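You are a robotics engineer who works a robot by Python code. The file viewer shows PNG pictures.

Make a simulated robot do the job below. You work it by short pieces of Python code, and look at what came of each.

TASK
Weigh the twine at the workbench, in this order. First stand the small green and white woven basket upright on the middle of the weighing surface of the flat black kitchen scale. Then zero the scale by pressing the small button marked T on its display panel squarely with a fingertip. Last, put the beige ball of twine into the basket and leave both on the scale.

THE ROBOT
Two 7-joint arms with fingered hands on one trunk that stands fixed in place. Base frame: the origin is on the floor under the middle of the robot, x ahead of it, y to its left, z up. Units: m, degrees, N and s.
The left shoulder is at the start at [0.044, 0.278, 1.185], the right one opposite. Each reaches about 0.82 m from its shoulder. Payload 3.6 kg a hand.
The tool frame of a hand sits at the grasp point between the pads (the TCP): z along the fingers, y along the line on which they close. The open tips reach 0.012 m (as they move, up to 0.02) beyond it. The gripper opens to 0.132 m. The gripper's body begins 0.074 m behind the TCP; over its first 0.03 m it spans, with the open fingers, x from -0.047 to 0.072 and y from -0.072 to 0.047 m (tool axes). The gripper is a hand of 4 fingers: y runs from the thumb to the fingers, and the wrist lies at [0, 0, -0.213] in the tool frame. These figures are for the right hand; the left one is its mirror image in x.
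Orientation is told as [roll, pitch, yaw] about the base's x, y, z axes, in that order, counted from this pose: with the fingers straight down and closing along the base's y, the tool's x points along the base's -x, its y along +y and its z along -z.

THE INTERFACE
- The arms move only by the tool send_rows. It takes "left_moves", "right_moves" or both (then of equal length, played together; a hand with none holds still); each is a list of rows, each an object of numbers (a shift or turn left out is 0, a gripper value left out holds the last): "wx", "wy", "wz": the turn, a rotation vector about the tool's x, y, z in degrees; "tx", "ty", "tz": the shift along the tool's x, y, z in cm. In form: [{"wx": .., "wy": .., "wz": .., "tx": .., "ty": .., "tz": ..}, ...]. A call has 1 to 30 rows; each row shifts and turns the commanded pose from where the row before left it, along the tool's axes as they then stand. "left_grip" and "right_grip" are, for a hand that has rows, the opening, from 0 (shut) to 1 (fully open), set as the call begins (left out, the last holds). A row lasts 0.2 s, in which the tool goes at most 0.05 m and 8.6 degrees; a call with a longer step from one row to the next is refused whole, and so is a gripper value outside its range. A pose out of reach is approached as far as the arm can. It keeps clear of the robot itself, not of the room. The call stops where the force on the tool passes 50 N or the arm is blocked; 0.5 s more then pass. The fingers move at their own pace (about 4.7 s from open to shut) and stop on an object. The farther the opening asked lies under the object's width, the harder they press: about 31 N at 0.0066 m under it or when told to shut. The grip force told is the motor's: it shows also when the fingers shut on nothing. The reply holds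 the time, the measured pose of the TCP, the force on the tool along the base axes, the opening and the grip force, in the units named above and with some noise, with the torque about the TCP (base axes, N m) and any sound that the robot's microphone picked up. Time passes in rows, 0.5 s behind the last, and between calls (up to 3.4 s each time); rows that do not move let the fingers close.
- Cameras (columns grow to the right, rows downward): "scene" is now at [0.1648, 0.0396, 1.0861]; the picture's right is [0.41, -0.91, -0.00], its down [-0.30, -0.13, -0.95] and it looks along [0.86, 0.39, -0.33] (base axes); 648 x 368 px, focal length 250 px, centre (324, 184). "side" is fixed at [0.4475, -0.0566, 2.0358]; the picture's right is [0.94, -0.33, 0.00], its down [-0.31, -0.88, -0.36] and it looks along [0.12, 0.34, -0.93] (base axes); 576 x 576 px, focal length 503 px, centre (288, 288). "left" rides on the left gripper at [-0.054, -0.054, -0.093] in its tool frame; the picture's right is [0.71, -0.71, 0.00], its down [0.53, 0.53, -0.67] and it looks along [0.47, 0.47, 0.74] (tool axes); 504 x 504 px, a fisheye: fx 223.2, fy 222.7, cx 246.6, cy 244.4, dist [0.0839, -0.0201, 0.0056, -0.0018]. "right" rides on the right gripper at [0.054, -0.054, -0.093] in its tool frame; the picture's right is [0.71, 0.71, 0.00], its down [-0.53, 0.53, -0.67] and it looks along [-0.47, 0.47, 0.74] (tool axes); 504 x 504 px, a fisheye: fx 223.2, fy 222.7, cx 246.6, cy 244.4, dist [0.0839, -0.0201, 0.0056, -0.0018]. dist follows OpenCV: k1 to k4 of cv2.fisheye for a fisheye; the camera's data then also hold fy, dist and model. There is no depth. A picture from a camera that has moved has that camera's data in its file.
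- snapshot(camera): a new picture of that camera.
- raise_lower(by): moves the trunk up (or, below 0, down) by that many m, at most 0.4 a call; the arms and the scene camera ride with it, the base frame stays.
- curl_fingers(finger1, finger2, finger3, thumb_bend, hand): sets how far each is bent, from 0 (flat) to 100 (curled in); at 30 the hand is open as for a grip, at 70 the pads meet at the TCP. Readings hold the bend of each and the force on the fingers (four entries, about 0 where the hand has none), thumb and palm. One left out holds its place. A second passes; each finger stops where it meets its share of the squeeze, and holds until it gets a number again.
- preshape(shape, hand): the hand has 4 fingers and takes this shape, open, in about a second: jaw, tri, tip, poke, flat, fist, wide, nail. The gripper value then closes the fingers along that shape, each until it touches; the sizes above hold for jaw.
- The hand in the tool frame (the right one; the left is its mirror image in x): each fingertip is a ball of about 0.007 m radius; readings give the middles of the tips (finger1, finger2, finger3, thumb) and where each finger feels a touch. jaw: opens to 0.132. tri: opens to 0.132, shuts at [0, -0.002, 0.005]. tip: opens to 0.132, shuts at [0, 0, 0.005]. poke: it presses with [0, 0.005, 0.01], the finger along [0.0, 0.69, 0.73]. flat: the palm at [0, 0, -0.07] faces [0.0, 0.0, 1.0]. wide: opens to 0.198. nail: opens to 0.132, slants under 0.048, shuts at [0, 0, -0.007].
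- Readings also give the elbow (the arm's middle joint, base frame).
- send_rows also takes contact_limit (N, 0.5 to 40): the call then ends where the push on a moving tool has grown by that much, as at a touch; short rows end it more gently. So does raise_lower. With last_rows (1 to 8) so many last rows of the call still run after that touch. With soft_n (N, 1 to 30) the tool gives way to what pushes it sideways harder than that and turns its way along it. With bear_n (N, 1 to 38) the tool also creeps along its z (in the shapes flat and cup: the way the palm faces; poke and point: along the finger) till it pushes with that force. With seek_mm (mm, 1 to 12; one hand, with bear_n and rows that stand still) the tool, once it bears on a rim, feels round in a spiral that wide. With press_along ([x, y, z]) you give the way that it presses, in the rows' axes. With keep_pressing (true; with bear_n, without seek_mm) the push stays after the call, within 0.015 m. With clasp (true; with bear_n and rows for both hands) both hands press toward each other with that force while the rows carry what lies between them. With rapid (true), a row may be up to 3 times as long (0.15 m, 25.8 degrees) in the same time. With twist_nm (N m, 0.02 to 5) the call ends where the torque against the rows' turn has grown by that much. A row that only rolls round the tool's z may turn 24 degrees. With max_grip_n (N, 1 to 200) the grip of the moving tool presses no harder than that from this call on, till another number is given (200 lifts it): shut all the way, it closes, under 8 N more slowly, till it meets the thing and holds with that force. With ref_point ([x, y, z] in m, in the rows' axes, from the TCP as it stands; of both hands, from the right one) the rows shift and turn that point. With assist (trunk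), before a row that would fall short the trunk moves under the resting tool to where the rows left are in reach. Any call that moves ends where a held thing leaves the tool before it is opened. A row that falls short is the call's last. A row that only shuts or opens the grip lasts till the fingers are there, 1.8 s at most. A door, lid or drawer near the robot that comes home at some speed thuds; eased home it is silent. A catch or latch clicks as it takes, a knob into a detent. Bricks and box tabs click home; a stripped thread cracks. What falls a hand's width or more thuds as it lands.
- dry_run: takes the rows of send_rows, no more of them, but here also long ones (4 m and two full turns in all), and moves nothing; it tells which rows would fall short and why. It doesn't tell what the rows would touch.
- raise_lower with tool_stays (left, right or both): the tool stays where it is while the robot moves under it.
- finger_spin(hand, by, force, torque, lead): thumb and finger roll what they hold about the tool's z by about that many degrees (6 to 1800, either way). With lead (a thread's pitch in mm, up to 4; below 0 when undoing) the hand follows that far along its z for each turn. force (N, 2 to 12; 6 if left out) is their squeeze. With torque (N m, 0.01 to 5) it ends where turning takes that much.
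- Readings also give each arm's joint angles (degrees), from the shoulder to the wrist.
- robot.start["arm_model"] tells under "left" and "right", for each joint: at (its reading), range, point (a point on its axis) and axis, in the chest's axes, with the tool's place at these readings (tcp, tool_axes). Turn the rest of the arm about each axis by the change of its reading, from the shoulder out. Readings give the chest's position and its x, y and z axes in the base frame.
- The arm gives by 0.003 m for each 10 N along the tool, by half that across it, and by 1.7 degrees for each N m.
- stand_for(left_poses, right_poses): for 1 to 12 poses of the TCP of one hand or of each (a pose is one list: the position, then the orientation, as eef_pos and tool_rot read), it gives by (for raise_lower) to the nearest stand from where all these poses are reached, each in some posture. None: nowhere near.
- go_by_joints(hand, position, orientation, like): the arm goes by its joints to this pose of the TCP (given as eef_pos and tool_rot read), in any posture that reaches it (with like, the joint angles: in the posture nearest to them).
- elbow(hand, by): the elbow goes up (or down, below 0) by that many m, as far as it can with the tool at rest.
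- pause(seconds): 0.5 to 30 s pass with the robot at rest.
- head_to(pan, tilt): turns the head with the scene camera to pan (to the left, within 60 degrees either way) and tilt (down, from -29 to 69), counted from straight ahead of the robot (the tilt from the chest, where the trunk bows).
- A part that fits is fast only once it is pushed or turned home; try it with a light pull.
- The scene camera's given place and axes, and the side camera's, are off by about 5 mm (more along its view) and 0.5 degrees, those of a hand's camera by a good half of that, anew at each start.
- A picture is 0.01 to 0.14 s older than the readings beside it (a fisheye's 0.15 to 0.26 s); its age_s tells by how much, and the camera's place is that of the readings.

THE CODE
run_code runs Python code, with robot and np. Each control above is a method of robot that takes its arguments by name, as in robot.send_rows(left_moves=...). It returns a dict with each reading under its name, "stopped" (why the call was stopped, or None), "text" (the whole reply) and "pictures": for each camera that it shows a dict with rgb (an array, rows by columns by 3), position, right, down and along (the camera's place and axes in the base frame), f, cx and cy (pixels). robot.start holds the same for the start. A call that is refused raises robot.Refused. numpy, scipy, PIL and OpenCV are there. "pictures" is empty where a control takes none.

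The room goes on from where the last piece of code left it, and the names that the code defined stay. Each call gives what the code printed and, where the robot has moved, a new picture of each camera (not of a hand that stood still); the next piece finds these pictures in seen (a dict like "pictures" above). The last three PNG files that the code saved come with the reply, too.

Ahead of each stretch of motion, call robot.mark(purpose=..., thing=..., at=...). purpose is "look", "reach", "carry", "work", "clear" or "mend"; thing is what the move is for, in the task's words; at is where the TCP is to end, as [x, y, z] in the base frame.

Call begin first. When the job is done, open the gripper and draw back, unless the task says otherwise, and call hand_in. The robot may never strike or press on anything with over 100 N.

Request:
begin()

```text
The code runs in /workdir/runs/start0.
time: 0.0
left_eef_pos: [0.3409, 0.3903, 1.1903]
left_tool_rot: [0.1, 0.0, 0.0]
left_ft_force: [-0.3, -0.3, 0.5]
left_moment: [0.04, -0.03, 0.01]
left_gripper_width: 0.132
left_grip_force: 0.1
left_shape: jaw
left_bend: [30.0, 30.0, 30.0, 30.0]
left_finger forces: [0.1, 0.1, 0.1, 0.0, 0.1, 0.0]
left_fingertips: [[-0.0729, -0.0005, 0.0049], [-0.0002, 0.0728, 0.0045], [0.0726, 0.0, 0.0045], [-0.0007, -0.0728, 0.0048]]
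left_joint angles: [77.1, 91.9, -37.5, 111.8, -63.0, 115.2, -42.4]
left_elbow: [0.1501, 0.5631, 1.2726]
right_eef_pos: [0.3545, 0.0233, 1.2454]
right_tool_rot: [0.0, 0.0, 0.0]
right_ft_force: [-0.6, -0.2, -0.5]
right_moment: [0.05, 0.0, 0.01]
right_gripper_width: 0.132
right_grip_force: 0.0
right_shape: jaw
right_bend: [30.0, 30.0, 30.0, 30.0]
right_finger forces: [0.1, 0.0, 0.1, 0.1, 0.0, 0.0]
right_fingertips: [[0.0718, 0.0001, 0.005], [0.0003, 0.0726, 0.0048], [-0.0719, 0.0002, 0.0055], [0.0001, -0.0726, 0.0055]]
right_joint angles: [113.8, 21.6, -50.7, 78.0, 109.7, -115.2, -0.1]
right_elbow: [0.3245, -0.2322, 1.3272]
trunk travel left (down, up): [-0.447, 0.229]
chest position: [0.0046, 0.0001, 1.1691]
chest axes: [[0.9997, 0.0001, -0.0226], [-0.0001, 1.0, -0.0001], [0.0226, 0.0001, 0.9997]]
head pan, tilt: [24.1, 18.9]
at 0 s; pictures: scene, right, left, side
```

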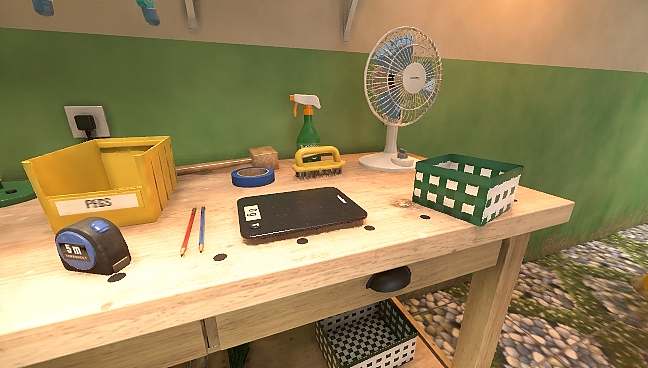

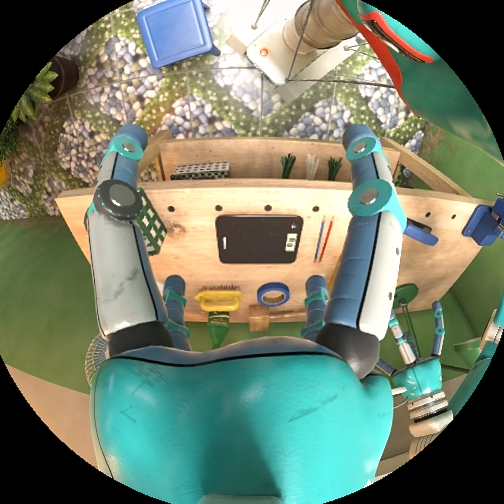

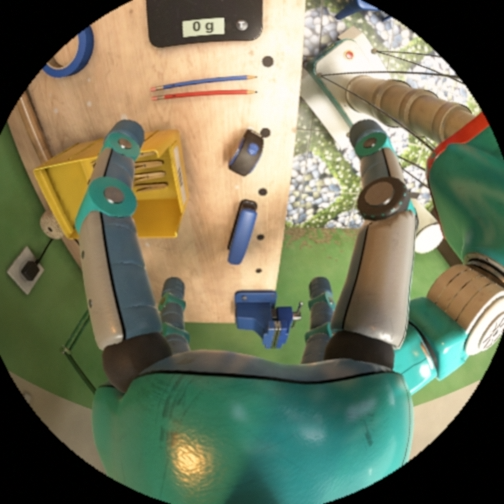

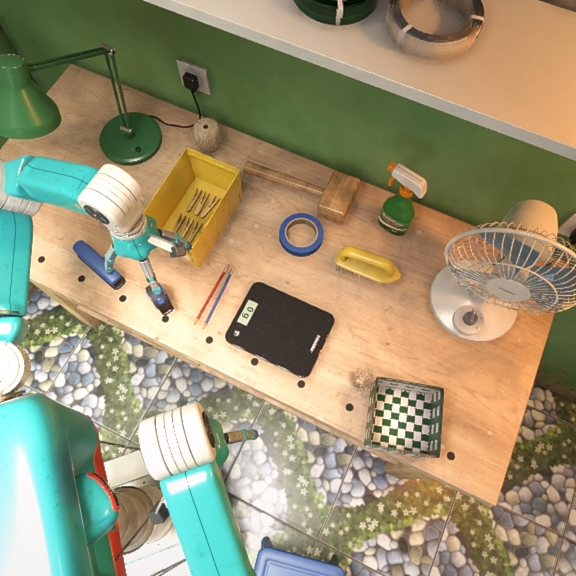

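```python
import cv2, numpy as np
from PIL import Image
S=robot.start
print(S.keys())
for k,v in S['pictures'].items():
    print(k,{a:(b if a!='rgb' else b.shape) for a,b in v.items()})
print(S['arm_model'])
def crop(p,box,s,name,interp=cv2.INTER_CUBIC):
    im=p['rgb'][box[1]:box[3],box[0]:box[2]]
    im=cv2.resize(im,None,fx=s,fy=s,interpolation=interp)
    Image.fromarray(im).save(name)
P0=S['pictures']
crop(P0['scene'],(0,0,648,368),2.5,'a.png')
crop(P0['side'],(0,0,576,576),2.2,'b.png')
crop(P0['left'],(0,0,504,504),2.2,'c.png')
```

```text
dict_keys(['stopped', 'text', 'time', 'left_eef_pos', 'left_tool_rot', 'left_ft_force', 'left_moment', 'left_gripper_width', 'left_grip_force', 'left_shape', 'left_bend', 'left_finger forces', 'left_fingertips', 'left_joint angles', 'left_elbow', 'right_eef_pos', 'right_tool_rot', 'right_ft_force', 'right_moment', 'right_gripper_width', 'right_grip_force', 'right_shape', 'right_bend', 'right_finger forces', 'right_fingertips', 'right_joint angles', 'right_elbow', 'trunk travel left (down, up)', 'chest position', 'chest axes', 'head pan, tilt', 'pictures', 'arm_model'])
scene {'position': array([0.1648, 0.0396, 1.0861]), 'right': array([ 4.087e-01, -9.127e-01, -3.000e-04]), 'down': array([-0.2968, -0.1326, -0.9457]), 'along': array([ 0.8631,  0.3866, -0.3251]), 'f': 250.0, 'cx': 324.0, 'cy': 184.0, 'age_s': 0.036, 'rgb': (368, 648, 3)}
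right {'position': array([ 0.2992, -0.0303,  1.339 ]), 'right': array([-7.067e-01,  7.075e-01, -4.000e-04]), 'down': array([0.5262, 0.5259, 0.6683]), 'along': array([ 0.473 ,  0.4721, -0.7439]), 'f': 223.2, 'cx': 246.6, 'cy': 244.4, 'fy': 222.7, 'dist': array([ 0.0839, -0.0201,  0.0056, -0.0018]), 'model': 'fisheye', 'age_s': 0.194, 'rgb': (504, 504, 3)}
left {'position': array([0.3954, 0.3368, 1.2817]), 'right': array([-7.070e-01, -7.072e-01,  6.000e-04]), 'down': array([-0.5262,  0.5267,  0.6676]), 'along': array([-0.4724,  0.4717, -0.7445]), 'f': 223.2, 'cx': 246.6, 'cy': 244.4, 'fy': 222.7, 'dist': array([ 0.0839, -0.0201,  0.0056, -0.0018]), 'model': 'fisheye', 'age_s': 0.176, 'rgb': (504, 504, 3)}
side {'position': array([ 0.4475, -0.0566,  2.0358]), 'right': array([ 0.944, -0.33 ,  0.   ]), 'down': array([-0.3083, -0.8818, -0.357 ]), 'along': array([ 0.1178,  0.337 , -0.9341]), 'f': 503.1, 'cx': 288.0, 'cy': 288.0, 'age_s': 0.065, 'rgb': (576, 576, 3)}
{'left': {'at': [77.08, 91.91, -37.53, 111.84, -62.95, 115.24, -42.39], 'range': [[-66.0, 170.0], [-23.0, 147.0], [-147.0, 147.0], [2.0, 144.0], [-164.0, 164.0], [-115.0, 115.0], [-172.0, 172.0]], 'point': [[0.019, 0.2145, 0.0015], [0.0386, 0.2779, 0.0164], [0.0627, 0.3658, 0.0379], [0.1406, 0.5609, 0.1044], [0.211, 0.521, 0.1573], [0.3286, 0.3903, 0.2435], [0.3298, 0.3903, 0.1886]], 'axis': [[0.0002, -0.9553, -0.2956], [0.2228, -0.2881, 0.9313], [-0.2567, -0.939, -0.2291], [0.6101, 0.0264, -0.7919], [-0.6004, 0.6676, -0.4403], [0.738, 0.6747, 0.0168], [-0.0228, 0.0001, 0.9997]], 'slides': [False, False, False, False, False, False, False], 'tcp': [0.3334, 0.3903, 0.0307], 'tool_axes': [[-0.9997, -0.0007, -0.0228], [-0.0007, 1.0, -0.0001], [0.0228, -0.0001, -0.9997]]}, 'right': {'at': [113.82, 21.55, -50.66, 77.99, 109.72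, -115.21, -0.09], 'range': [[-66.0, 170.0], [-23.0, 147.0], [-147.0, 147.0], [2.0, 144.0], [-164.0, 164.0], [-115.0, 115.0], [-172.0, 172.0]], 'point': [[0.019, -0.2147, 0.0015], [0.0374, -0.2743, 0.0284], [0.1228, -0.27, 0.0666], [0.316, -0.2332, 0.1659], [0.3425, -0.1541, 0.2147], [0.3408, 0.0231, 0.2981], [0.3421, 0.0231, 0.2431]], 'axis': [[-0.0002, -0.9554, 0.2955], [0.4046, -0.2703, -0.8736], [0.9118, 0.0463, 0.4079], [-0.3572, -0.4006, 0.8438], [-0.0084, 0.9047, 0.4259], [0.9997, -0.0014, 0.0227], [0.0227, 0.0001, -0.9997]], 'slides': [False, False, False, False, False, False, False], 'tcp': [0.3457, 0.0232, 0.0852], 'tool_axes': [[-0.9997, -0.0001, -0.0227], [-0.0001, 1.0, 0.0001], [0.0227, 0.0001, -0.9997]]}}
at 0 s; pictures: a.png, b.png, c.png
```

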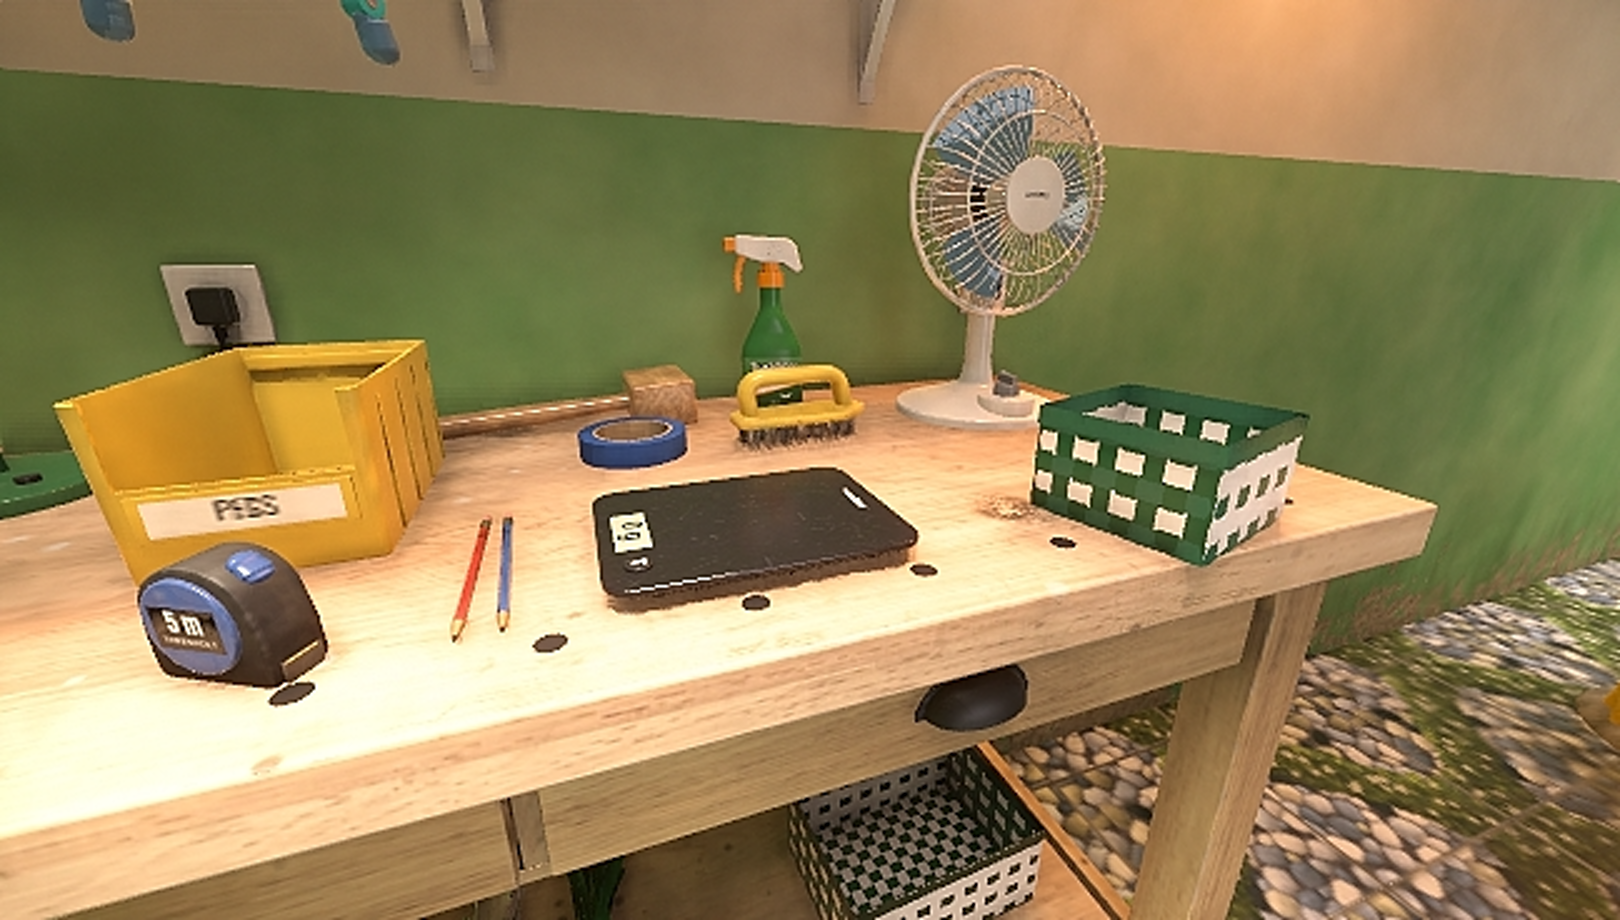

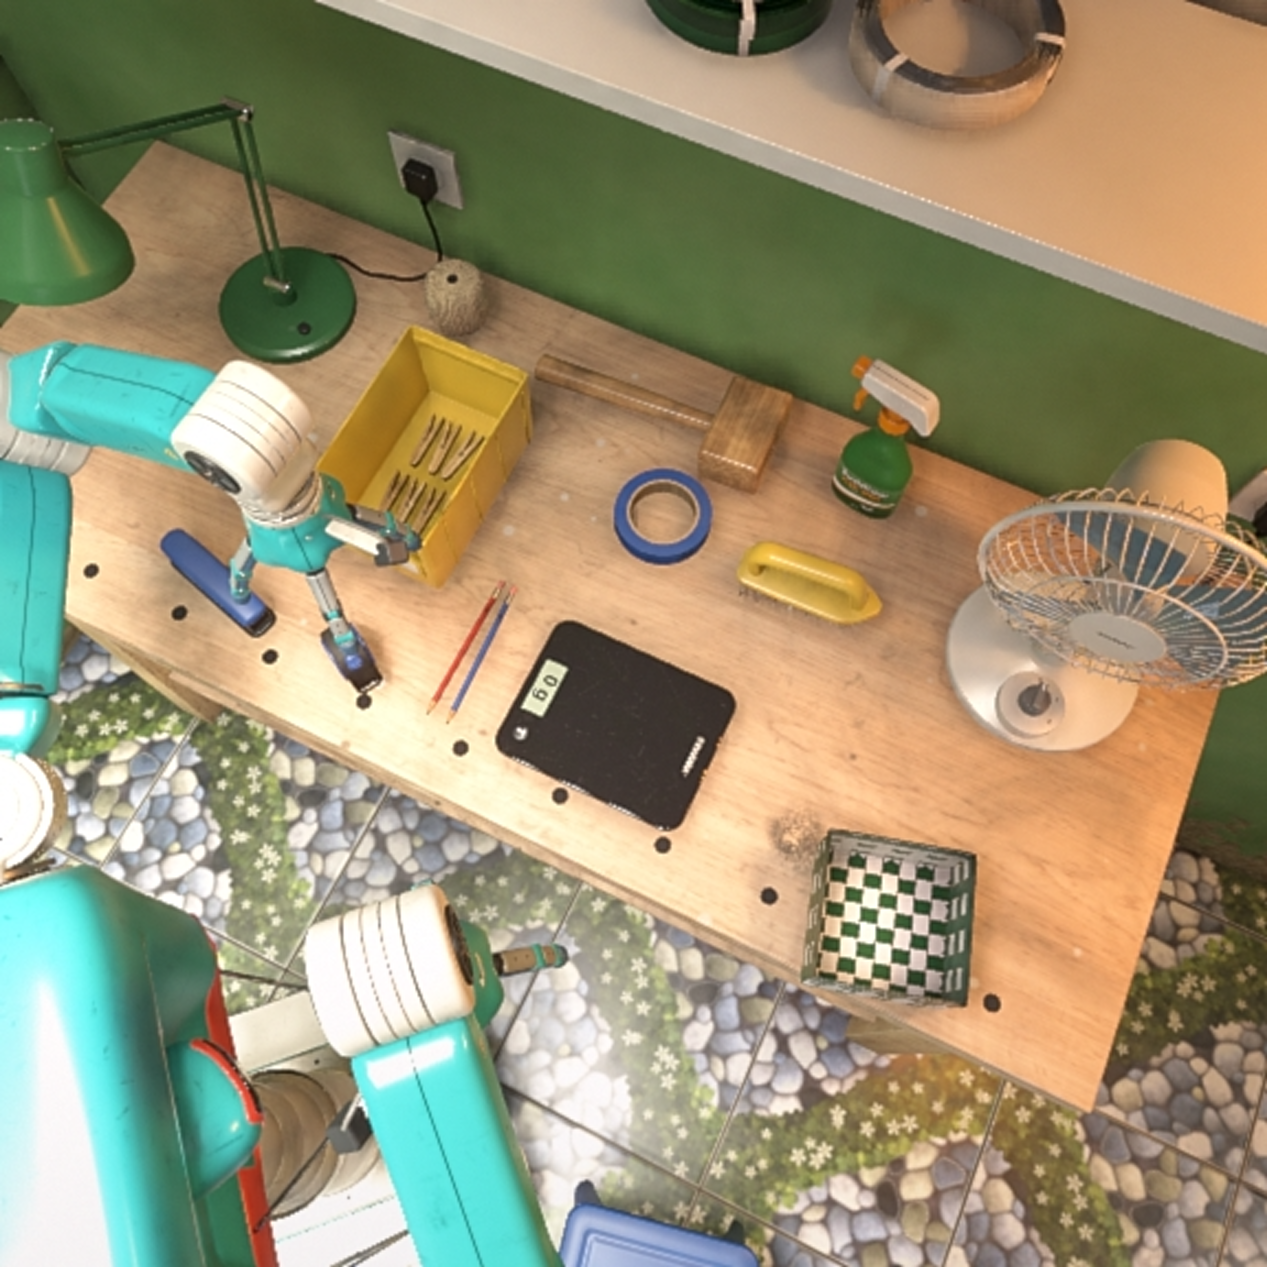

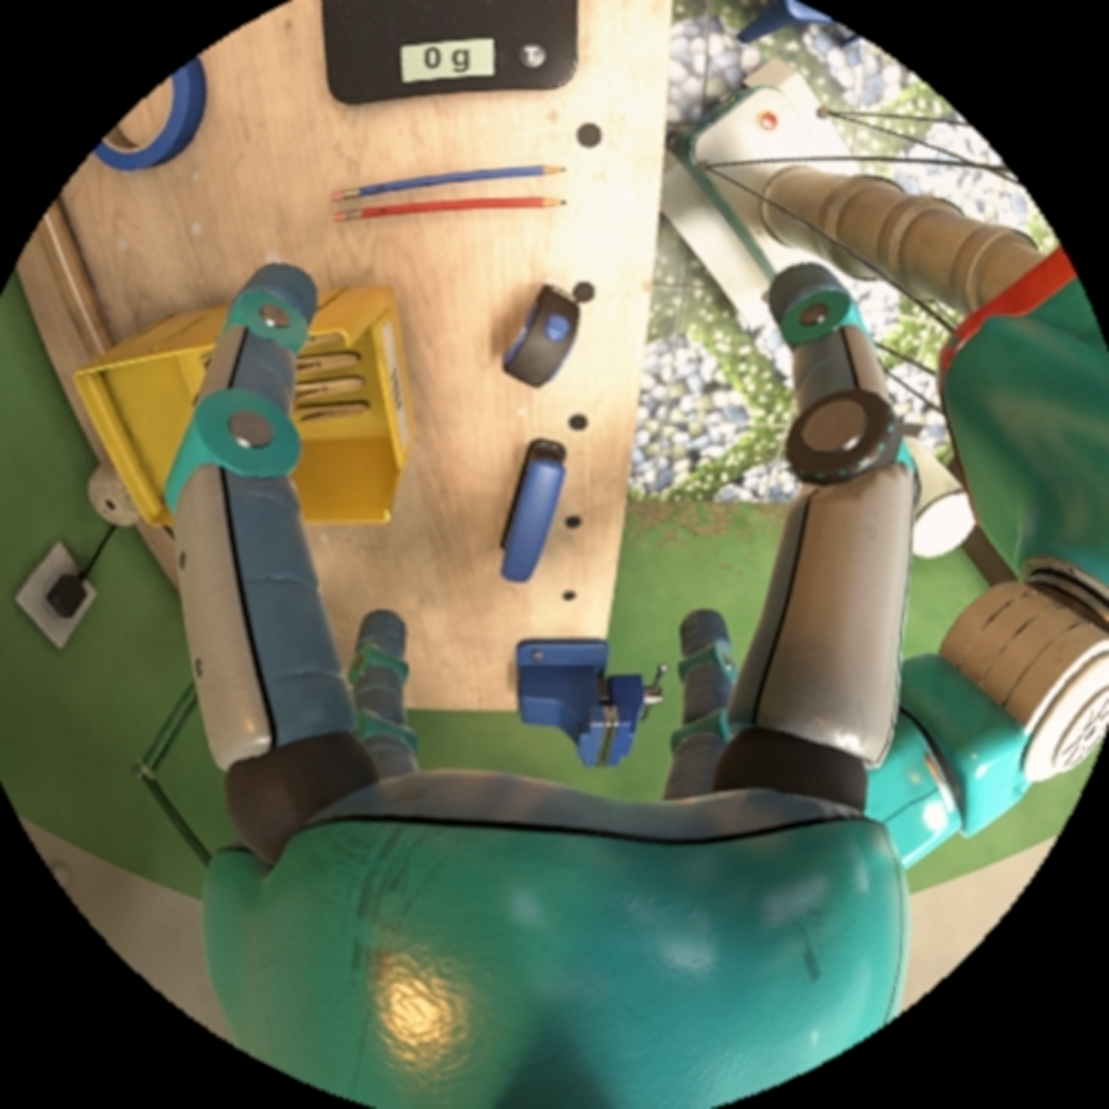

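```python
from scipy.spatial.transform import Rotation as Rot
def ray(p,uv):
    u,v=uv
    if p.get('model')=='fisheye':
        K=np.array([[p['f'],0,p['cx']],[0,p['fy'],p['cy']],[0,0,1.]])
        x=(u-p['cx'])/p['f']; y=(v-p['cy'])/p['fy']; td=np.hypot(x,y); t=td
        k=p['dist']
        for i in range(30):
            t=t-(t*(1+k[0]*t**2+k[1]*t**4+k[2]*t**6+k[3]*t**8)-td)/(1+3*k[0]*t**2+5*k[1]*t**4+7*k[2]*t**6+9*k[3]*t**8)
        d=np.array([np.sin(t)*x/td,np.sin(t)*y/td,np.cos(t)])
    else:
        d=np.array([(u-p['cx'])/p['f'],(v-p['cy'])/p['f'],1.])
    w=d[0]*np.array(p['right'])+d[1]*np.array(p['down'])+d[2]*np.array(p['along'])
    return np.array(p['position']),w/np.linalg.norm(w)
def proj(p,X):
    d=np.array(X)-p['position']; c=np.array([d@p['right'],d@p['down'],d@p['along']])
    if p.get('model')=='fisheye':
        r=np.hypot(c[0],c[1]); t=np.arctan2(r,c[2]); k=p['dist']
        td=t*(1+k[0]*t**2+k[1]*t**4+k[2]*t**6+k[3]*t**8)
        return np.array([p['cx']+p['f']*td*c[0]/r,p['cy']+p['fy']*td*c[1]/r])
    return np.array([p['cx']+p['f']*c[0]/c[2],p['cy']+p['f']*c[1]/c[2]])
def onz(p,uv,z):
    o,d=ray(p,uv); return o+d*(z-o[2])/d[2]
def tri(obs):
    A=np.zeros((3,3));b=np.zeros(3)
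    for p,uv in obs:
        o,d=ray(p,uv); M=np.eye(3)-np.outer(d,d); A+=M; b+=M@o
    X=np.linalg.solve(A,b)
    return X,[np.round(proj(p,X)-uv,1) for p,uv in obs]
def gcrop(p,box,s,name,step=10,pts=None,gamma=1.0):
    im=p['rgb'][box[1]:box[3],box[0]:box[2]]
    if gamma!=1: im=(255*(im/255.)**gamma).astype(np.uint8)
    im=cv2.resize(im,None,fx=s,fy=s,interpolation=cv2.INTER_CUBIC).copy()
    for u in range((box[0]//step+1)*step,box[2],step):
        x=int((u-box[0]+.5)*s); cv2.line(im,(x,0),(x,8),(255,0,0),1); cv2.putText(im,str(u),(x-12,20),0,0.4,(255,0,0),1)
        for v in range((box[1]//step+1)*step,box[3],step):
            y=int((v-box[1]+.5)*s); cv2.circle(im,(x,y),1,(255,0,255),-1)
    for v in range((box[1]//step+1)*step,box[3],step):
        y=int((v-box[1]+.5)*s); cv2.line(im,(0,y),(8,y),(255,0,0),1); cv2.putText(im,str(v),(10,y+4),0,0.4,(255,0,0),1)
    if pts is not None:
        for X in pts:
            u,v=proj(p,X); cv2.circle(im,(int((u-box[0]+.5)*s),int((v-box[1]+.5)*s)),3,(0,255,255),-1)
    Image.fromarray(im).save(name)
np.set_printoptions(precision=4,suppress=True)
gcrop(P0['scene'],(205,170,385,275),8,'a.png')
gcrop(P0['side'],(195,265,365,425),7,'b.png')
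gcrop(P0['right'],(130,180,350,300),7,'c.png')
```

```text
at 0 s; pictures: a.png, b.png, c.png
```

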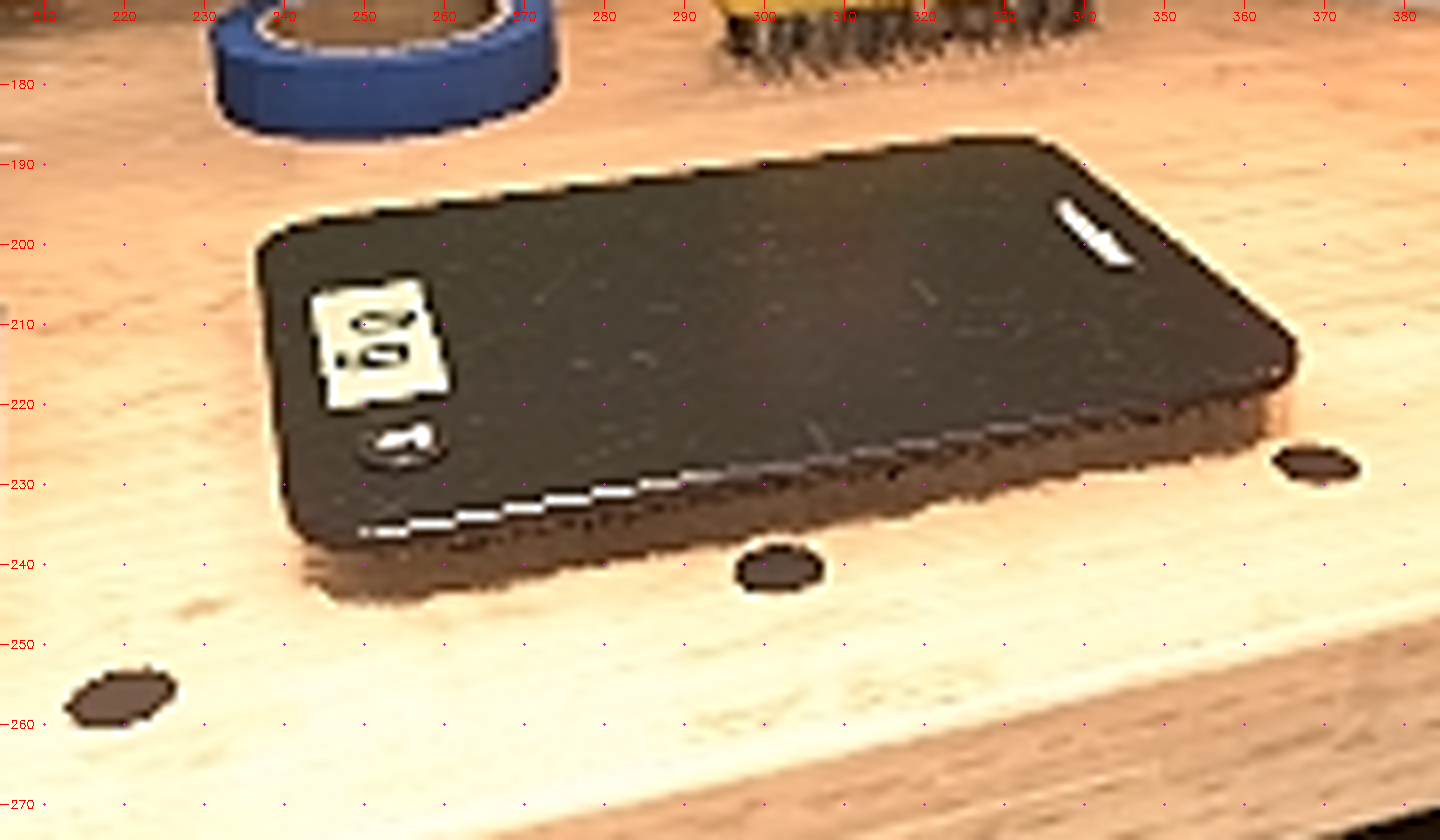

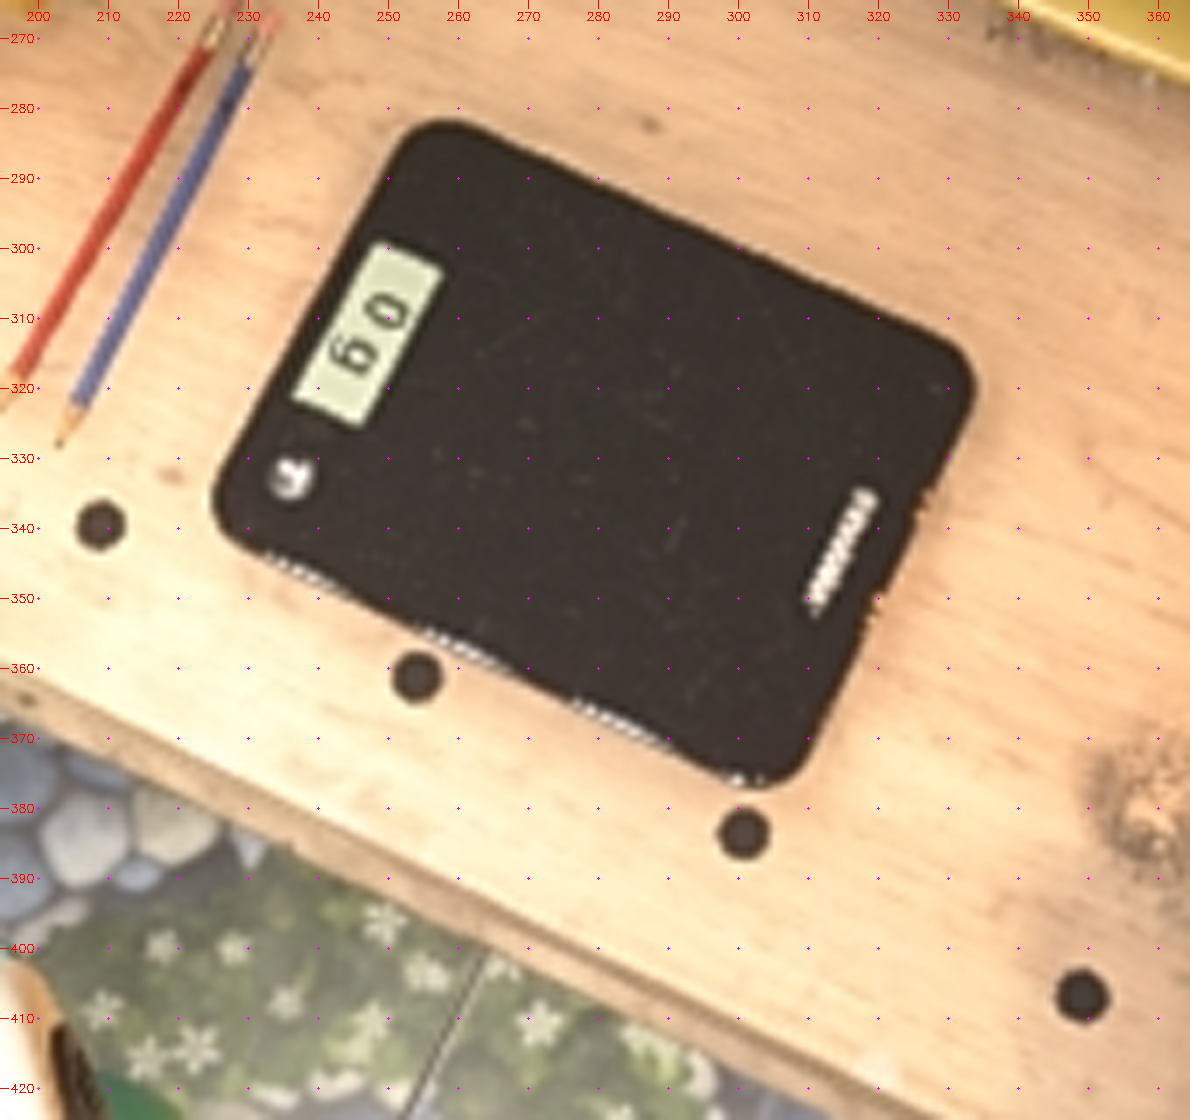

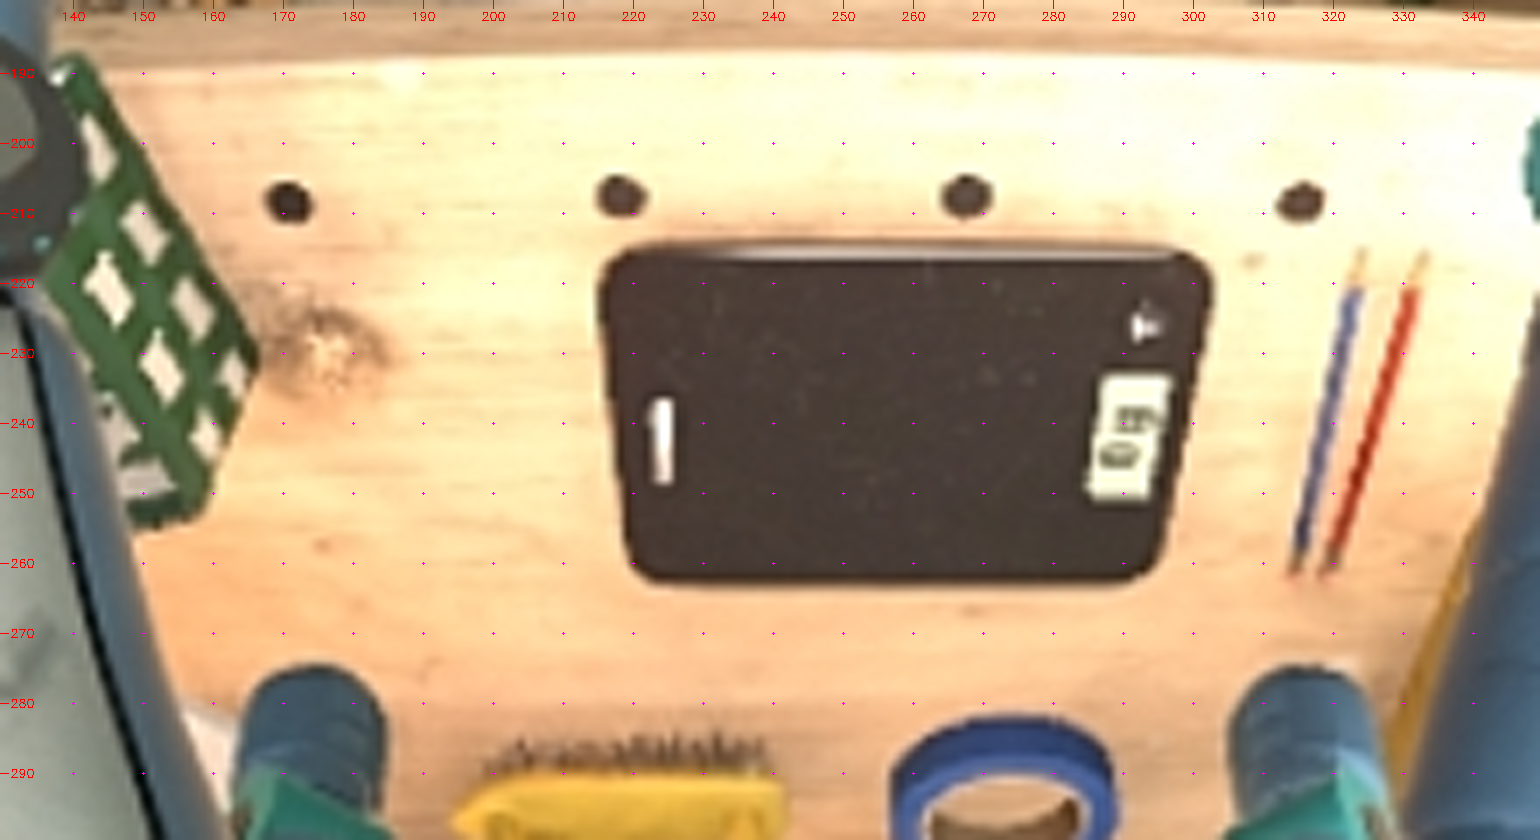

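```python
gcrop(P0['scene'],(400,140,590,240),8,'a.png')
gcrop(P0['side'],(350,365,470,470),10,'b.png')
gcrop(P0['left'],(135,0,305,150),7,'c.png')
```

```text
at 0 s; pictures: a.png, b.png, c.png
```

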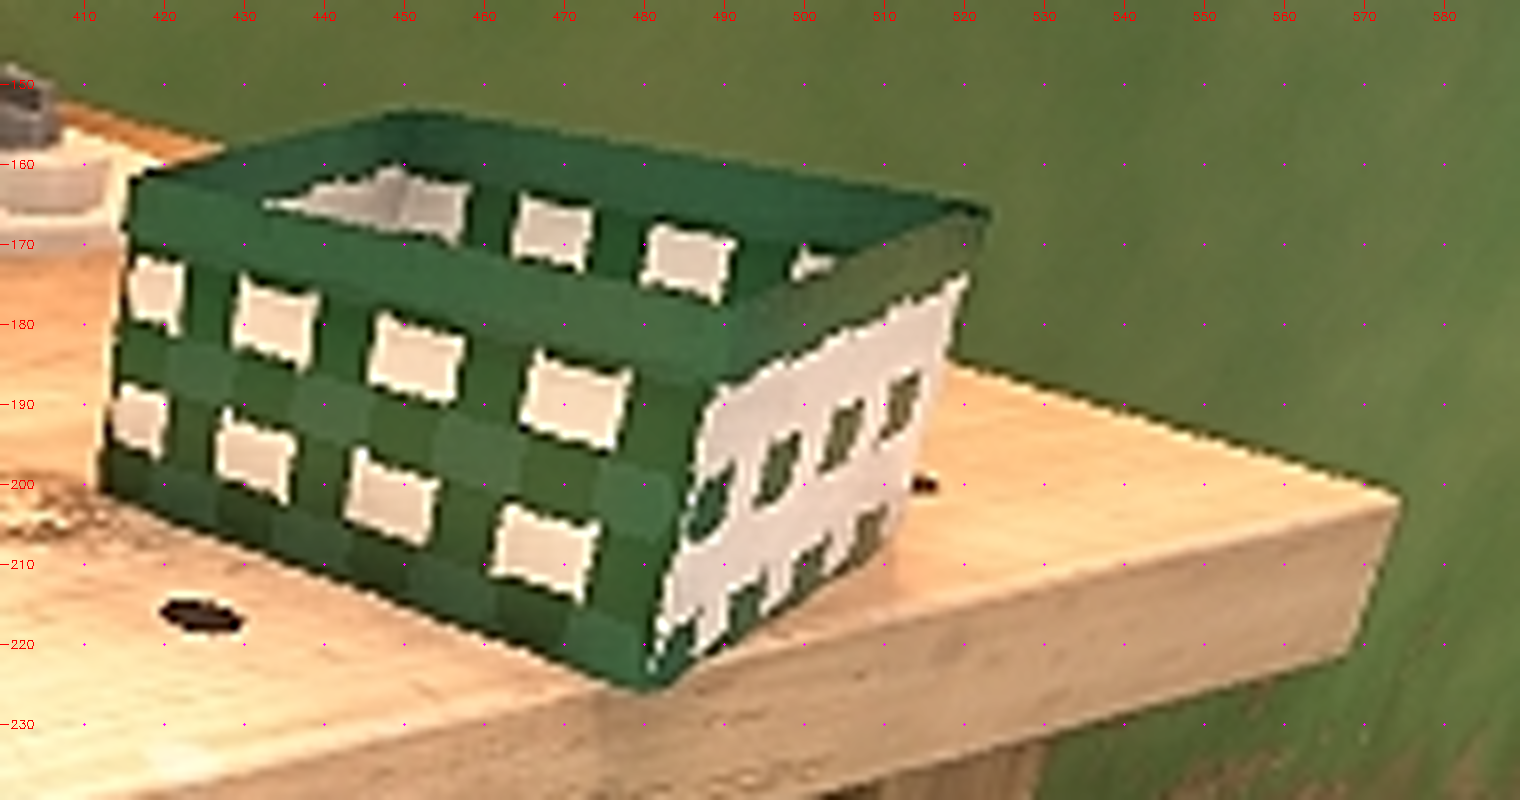

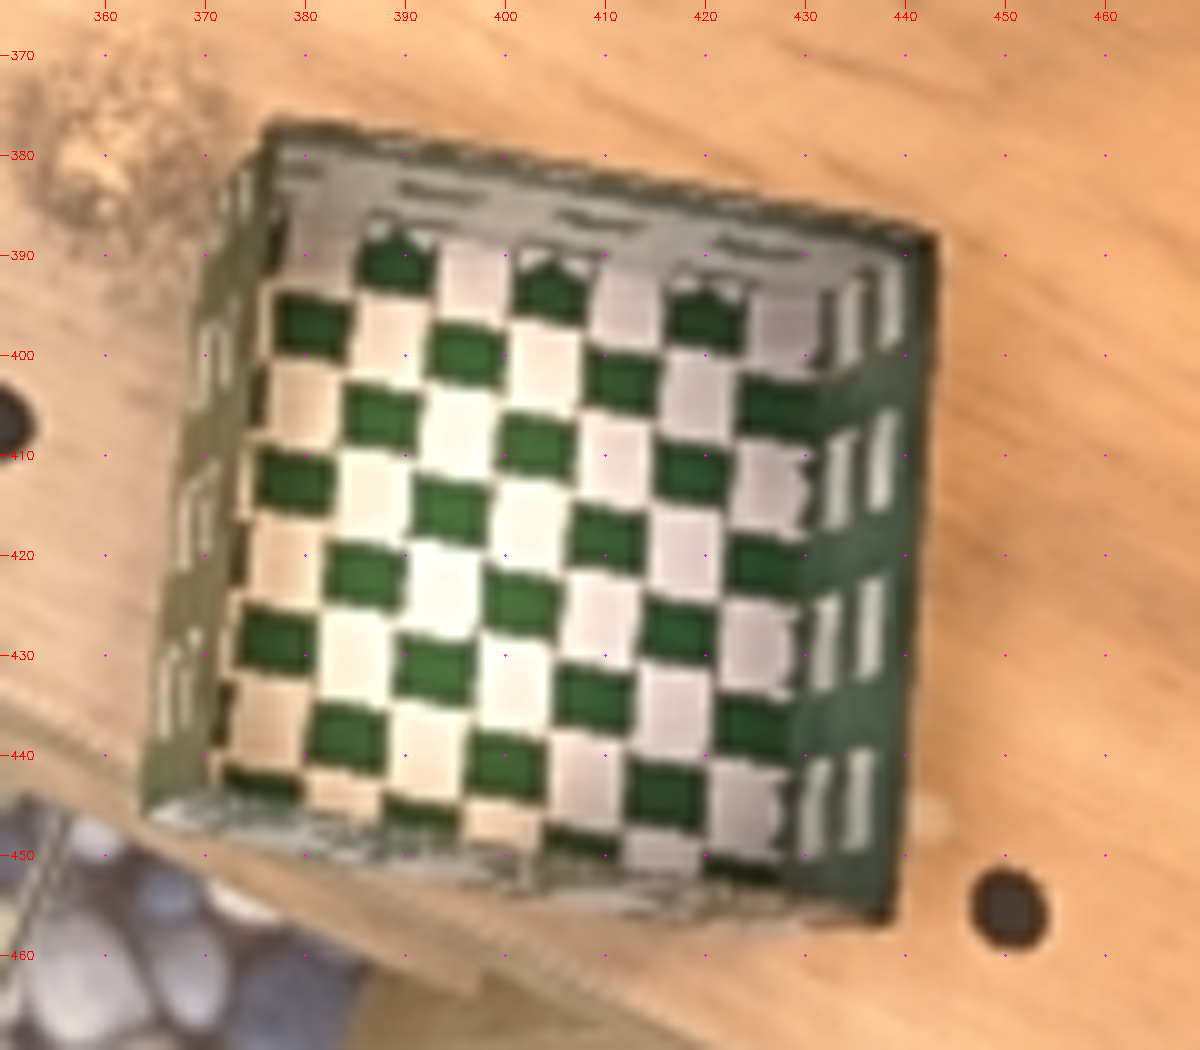

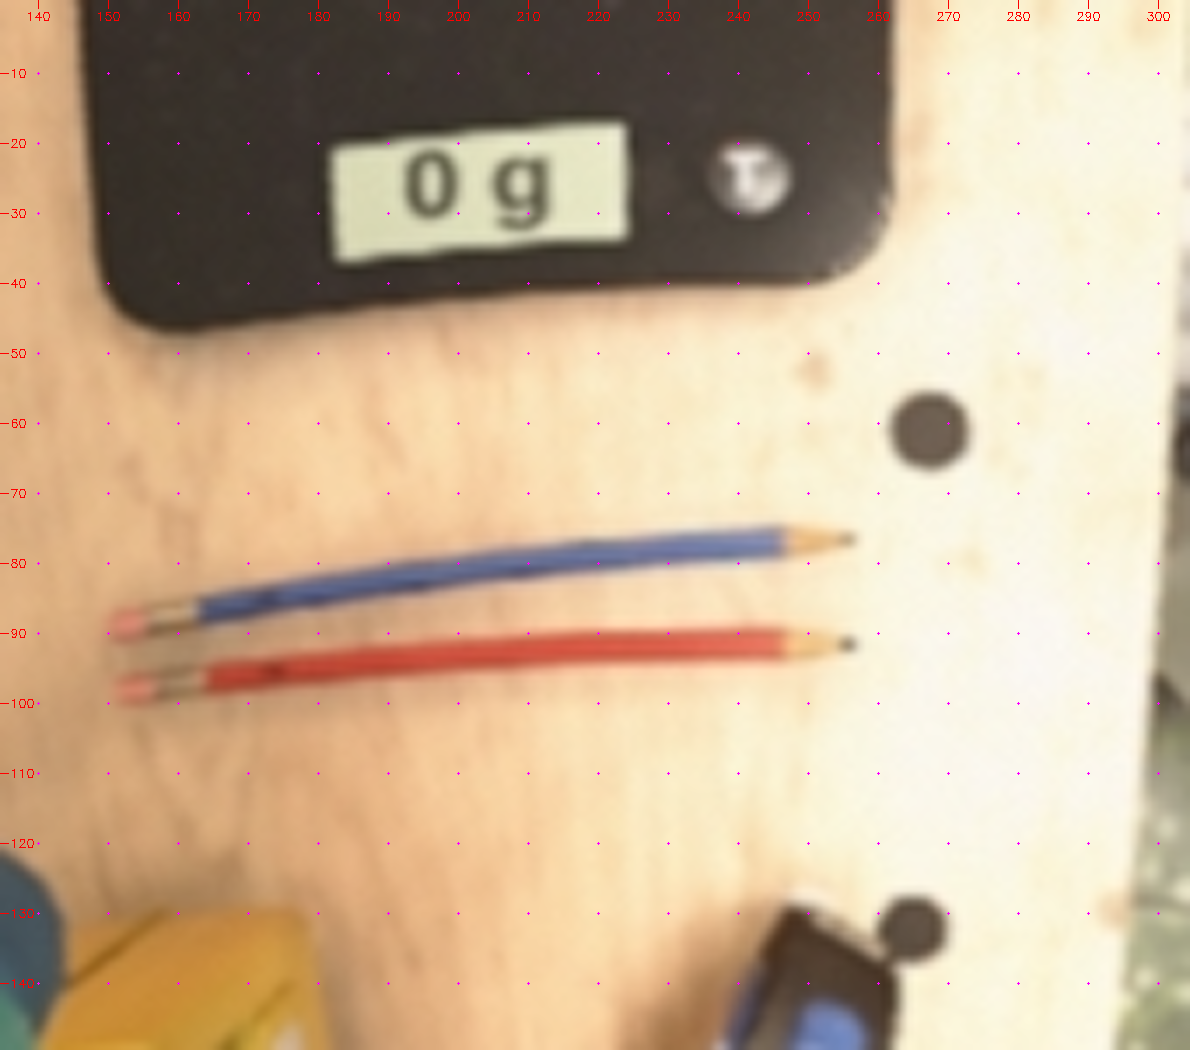

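```python
gcrop(P0['side'],(135,50,265,190),8,'a2.png')
gcrop(P0['left'],(0,150,110,300),7,'b2.png')
gcrop(P0['scene'],(0,95,200,290),6,'c2.png')
```

```text
at 0 s; pictures: a2.png, b2.png, c2.png
```

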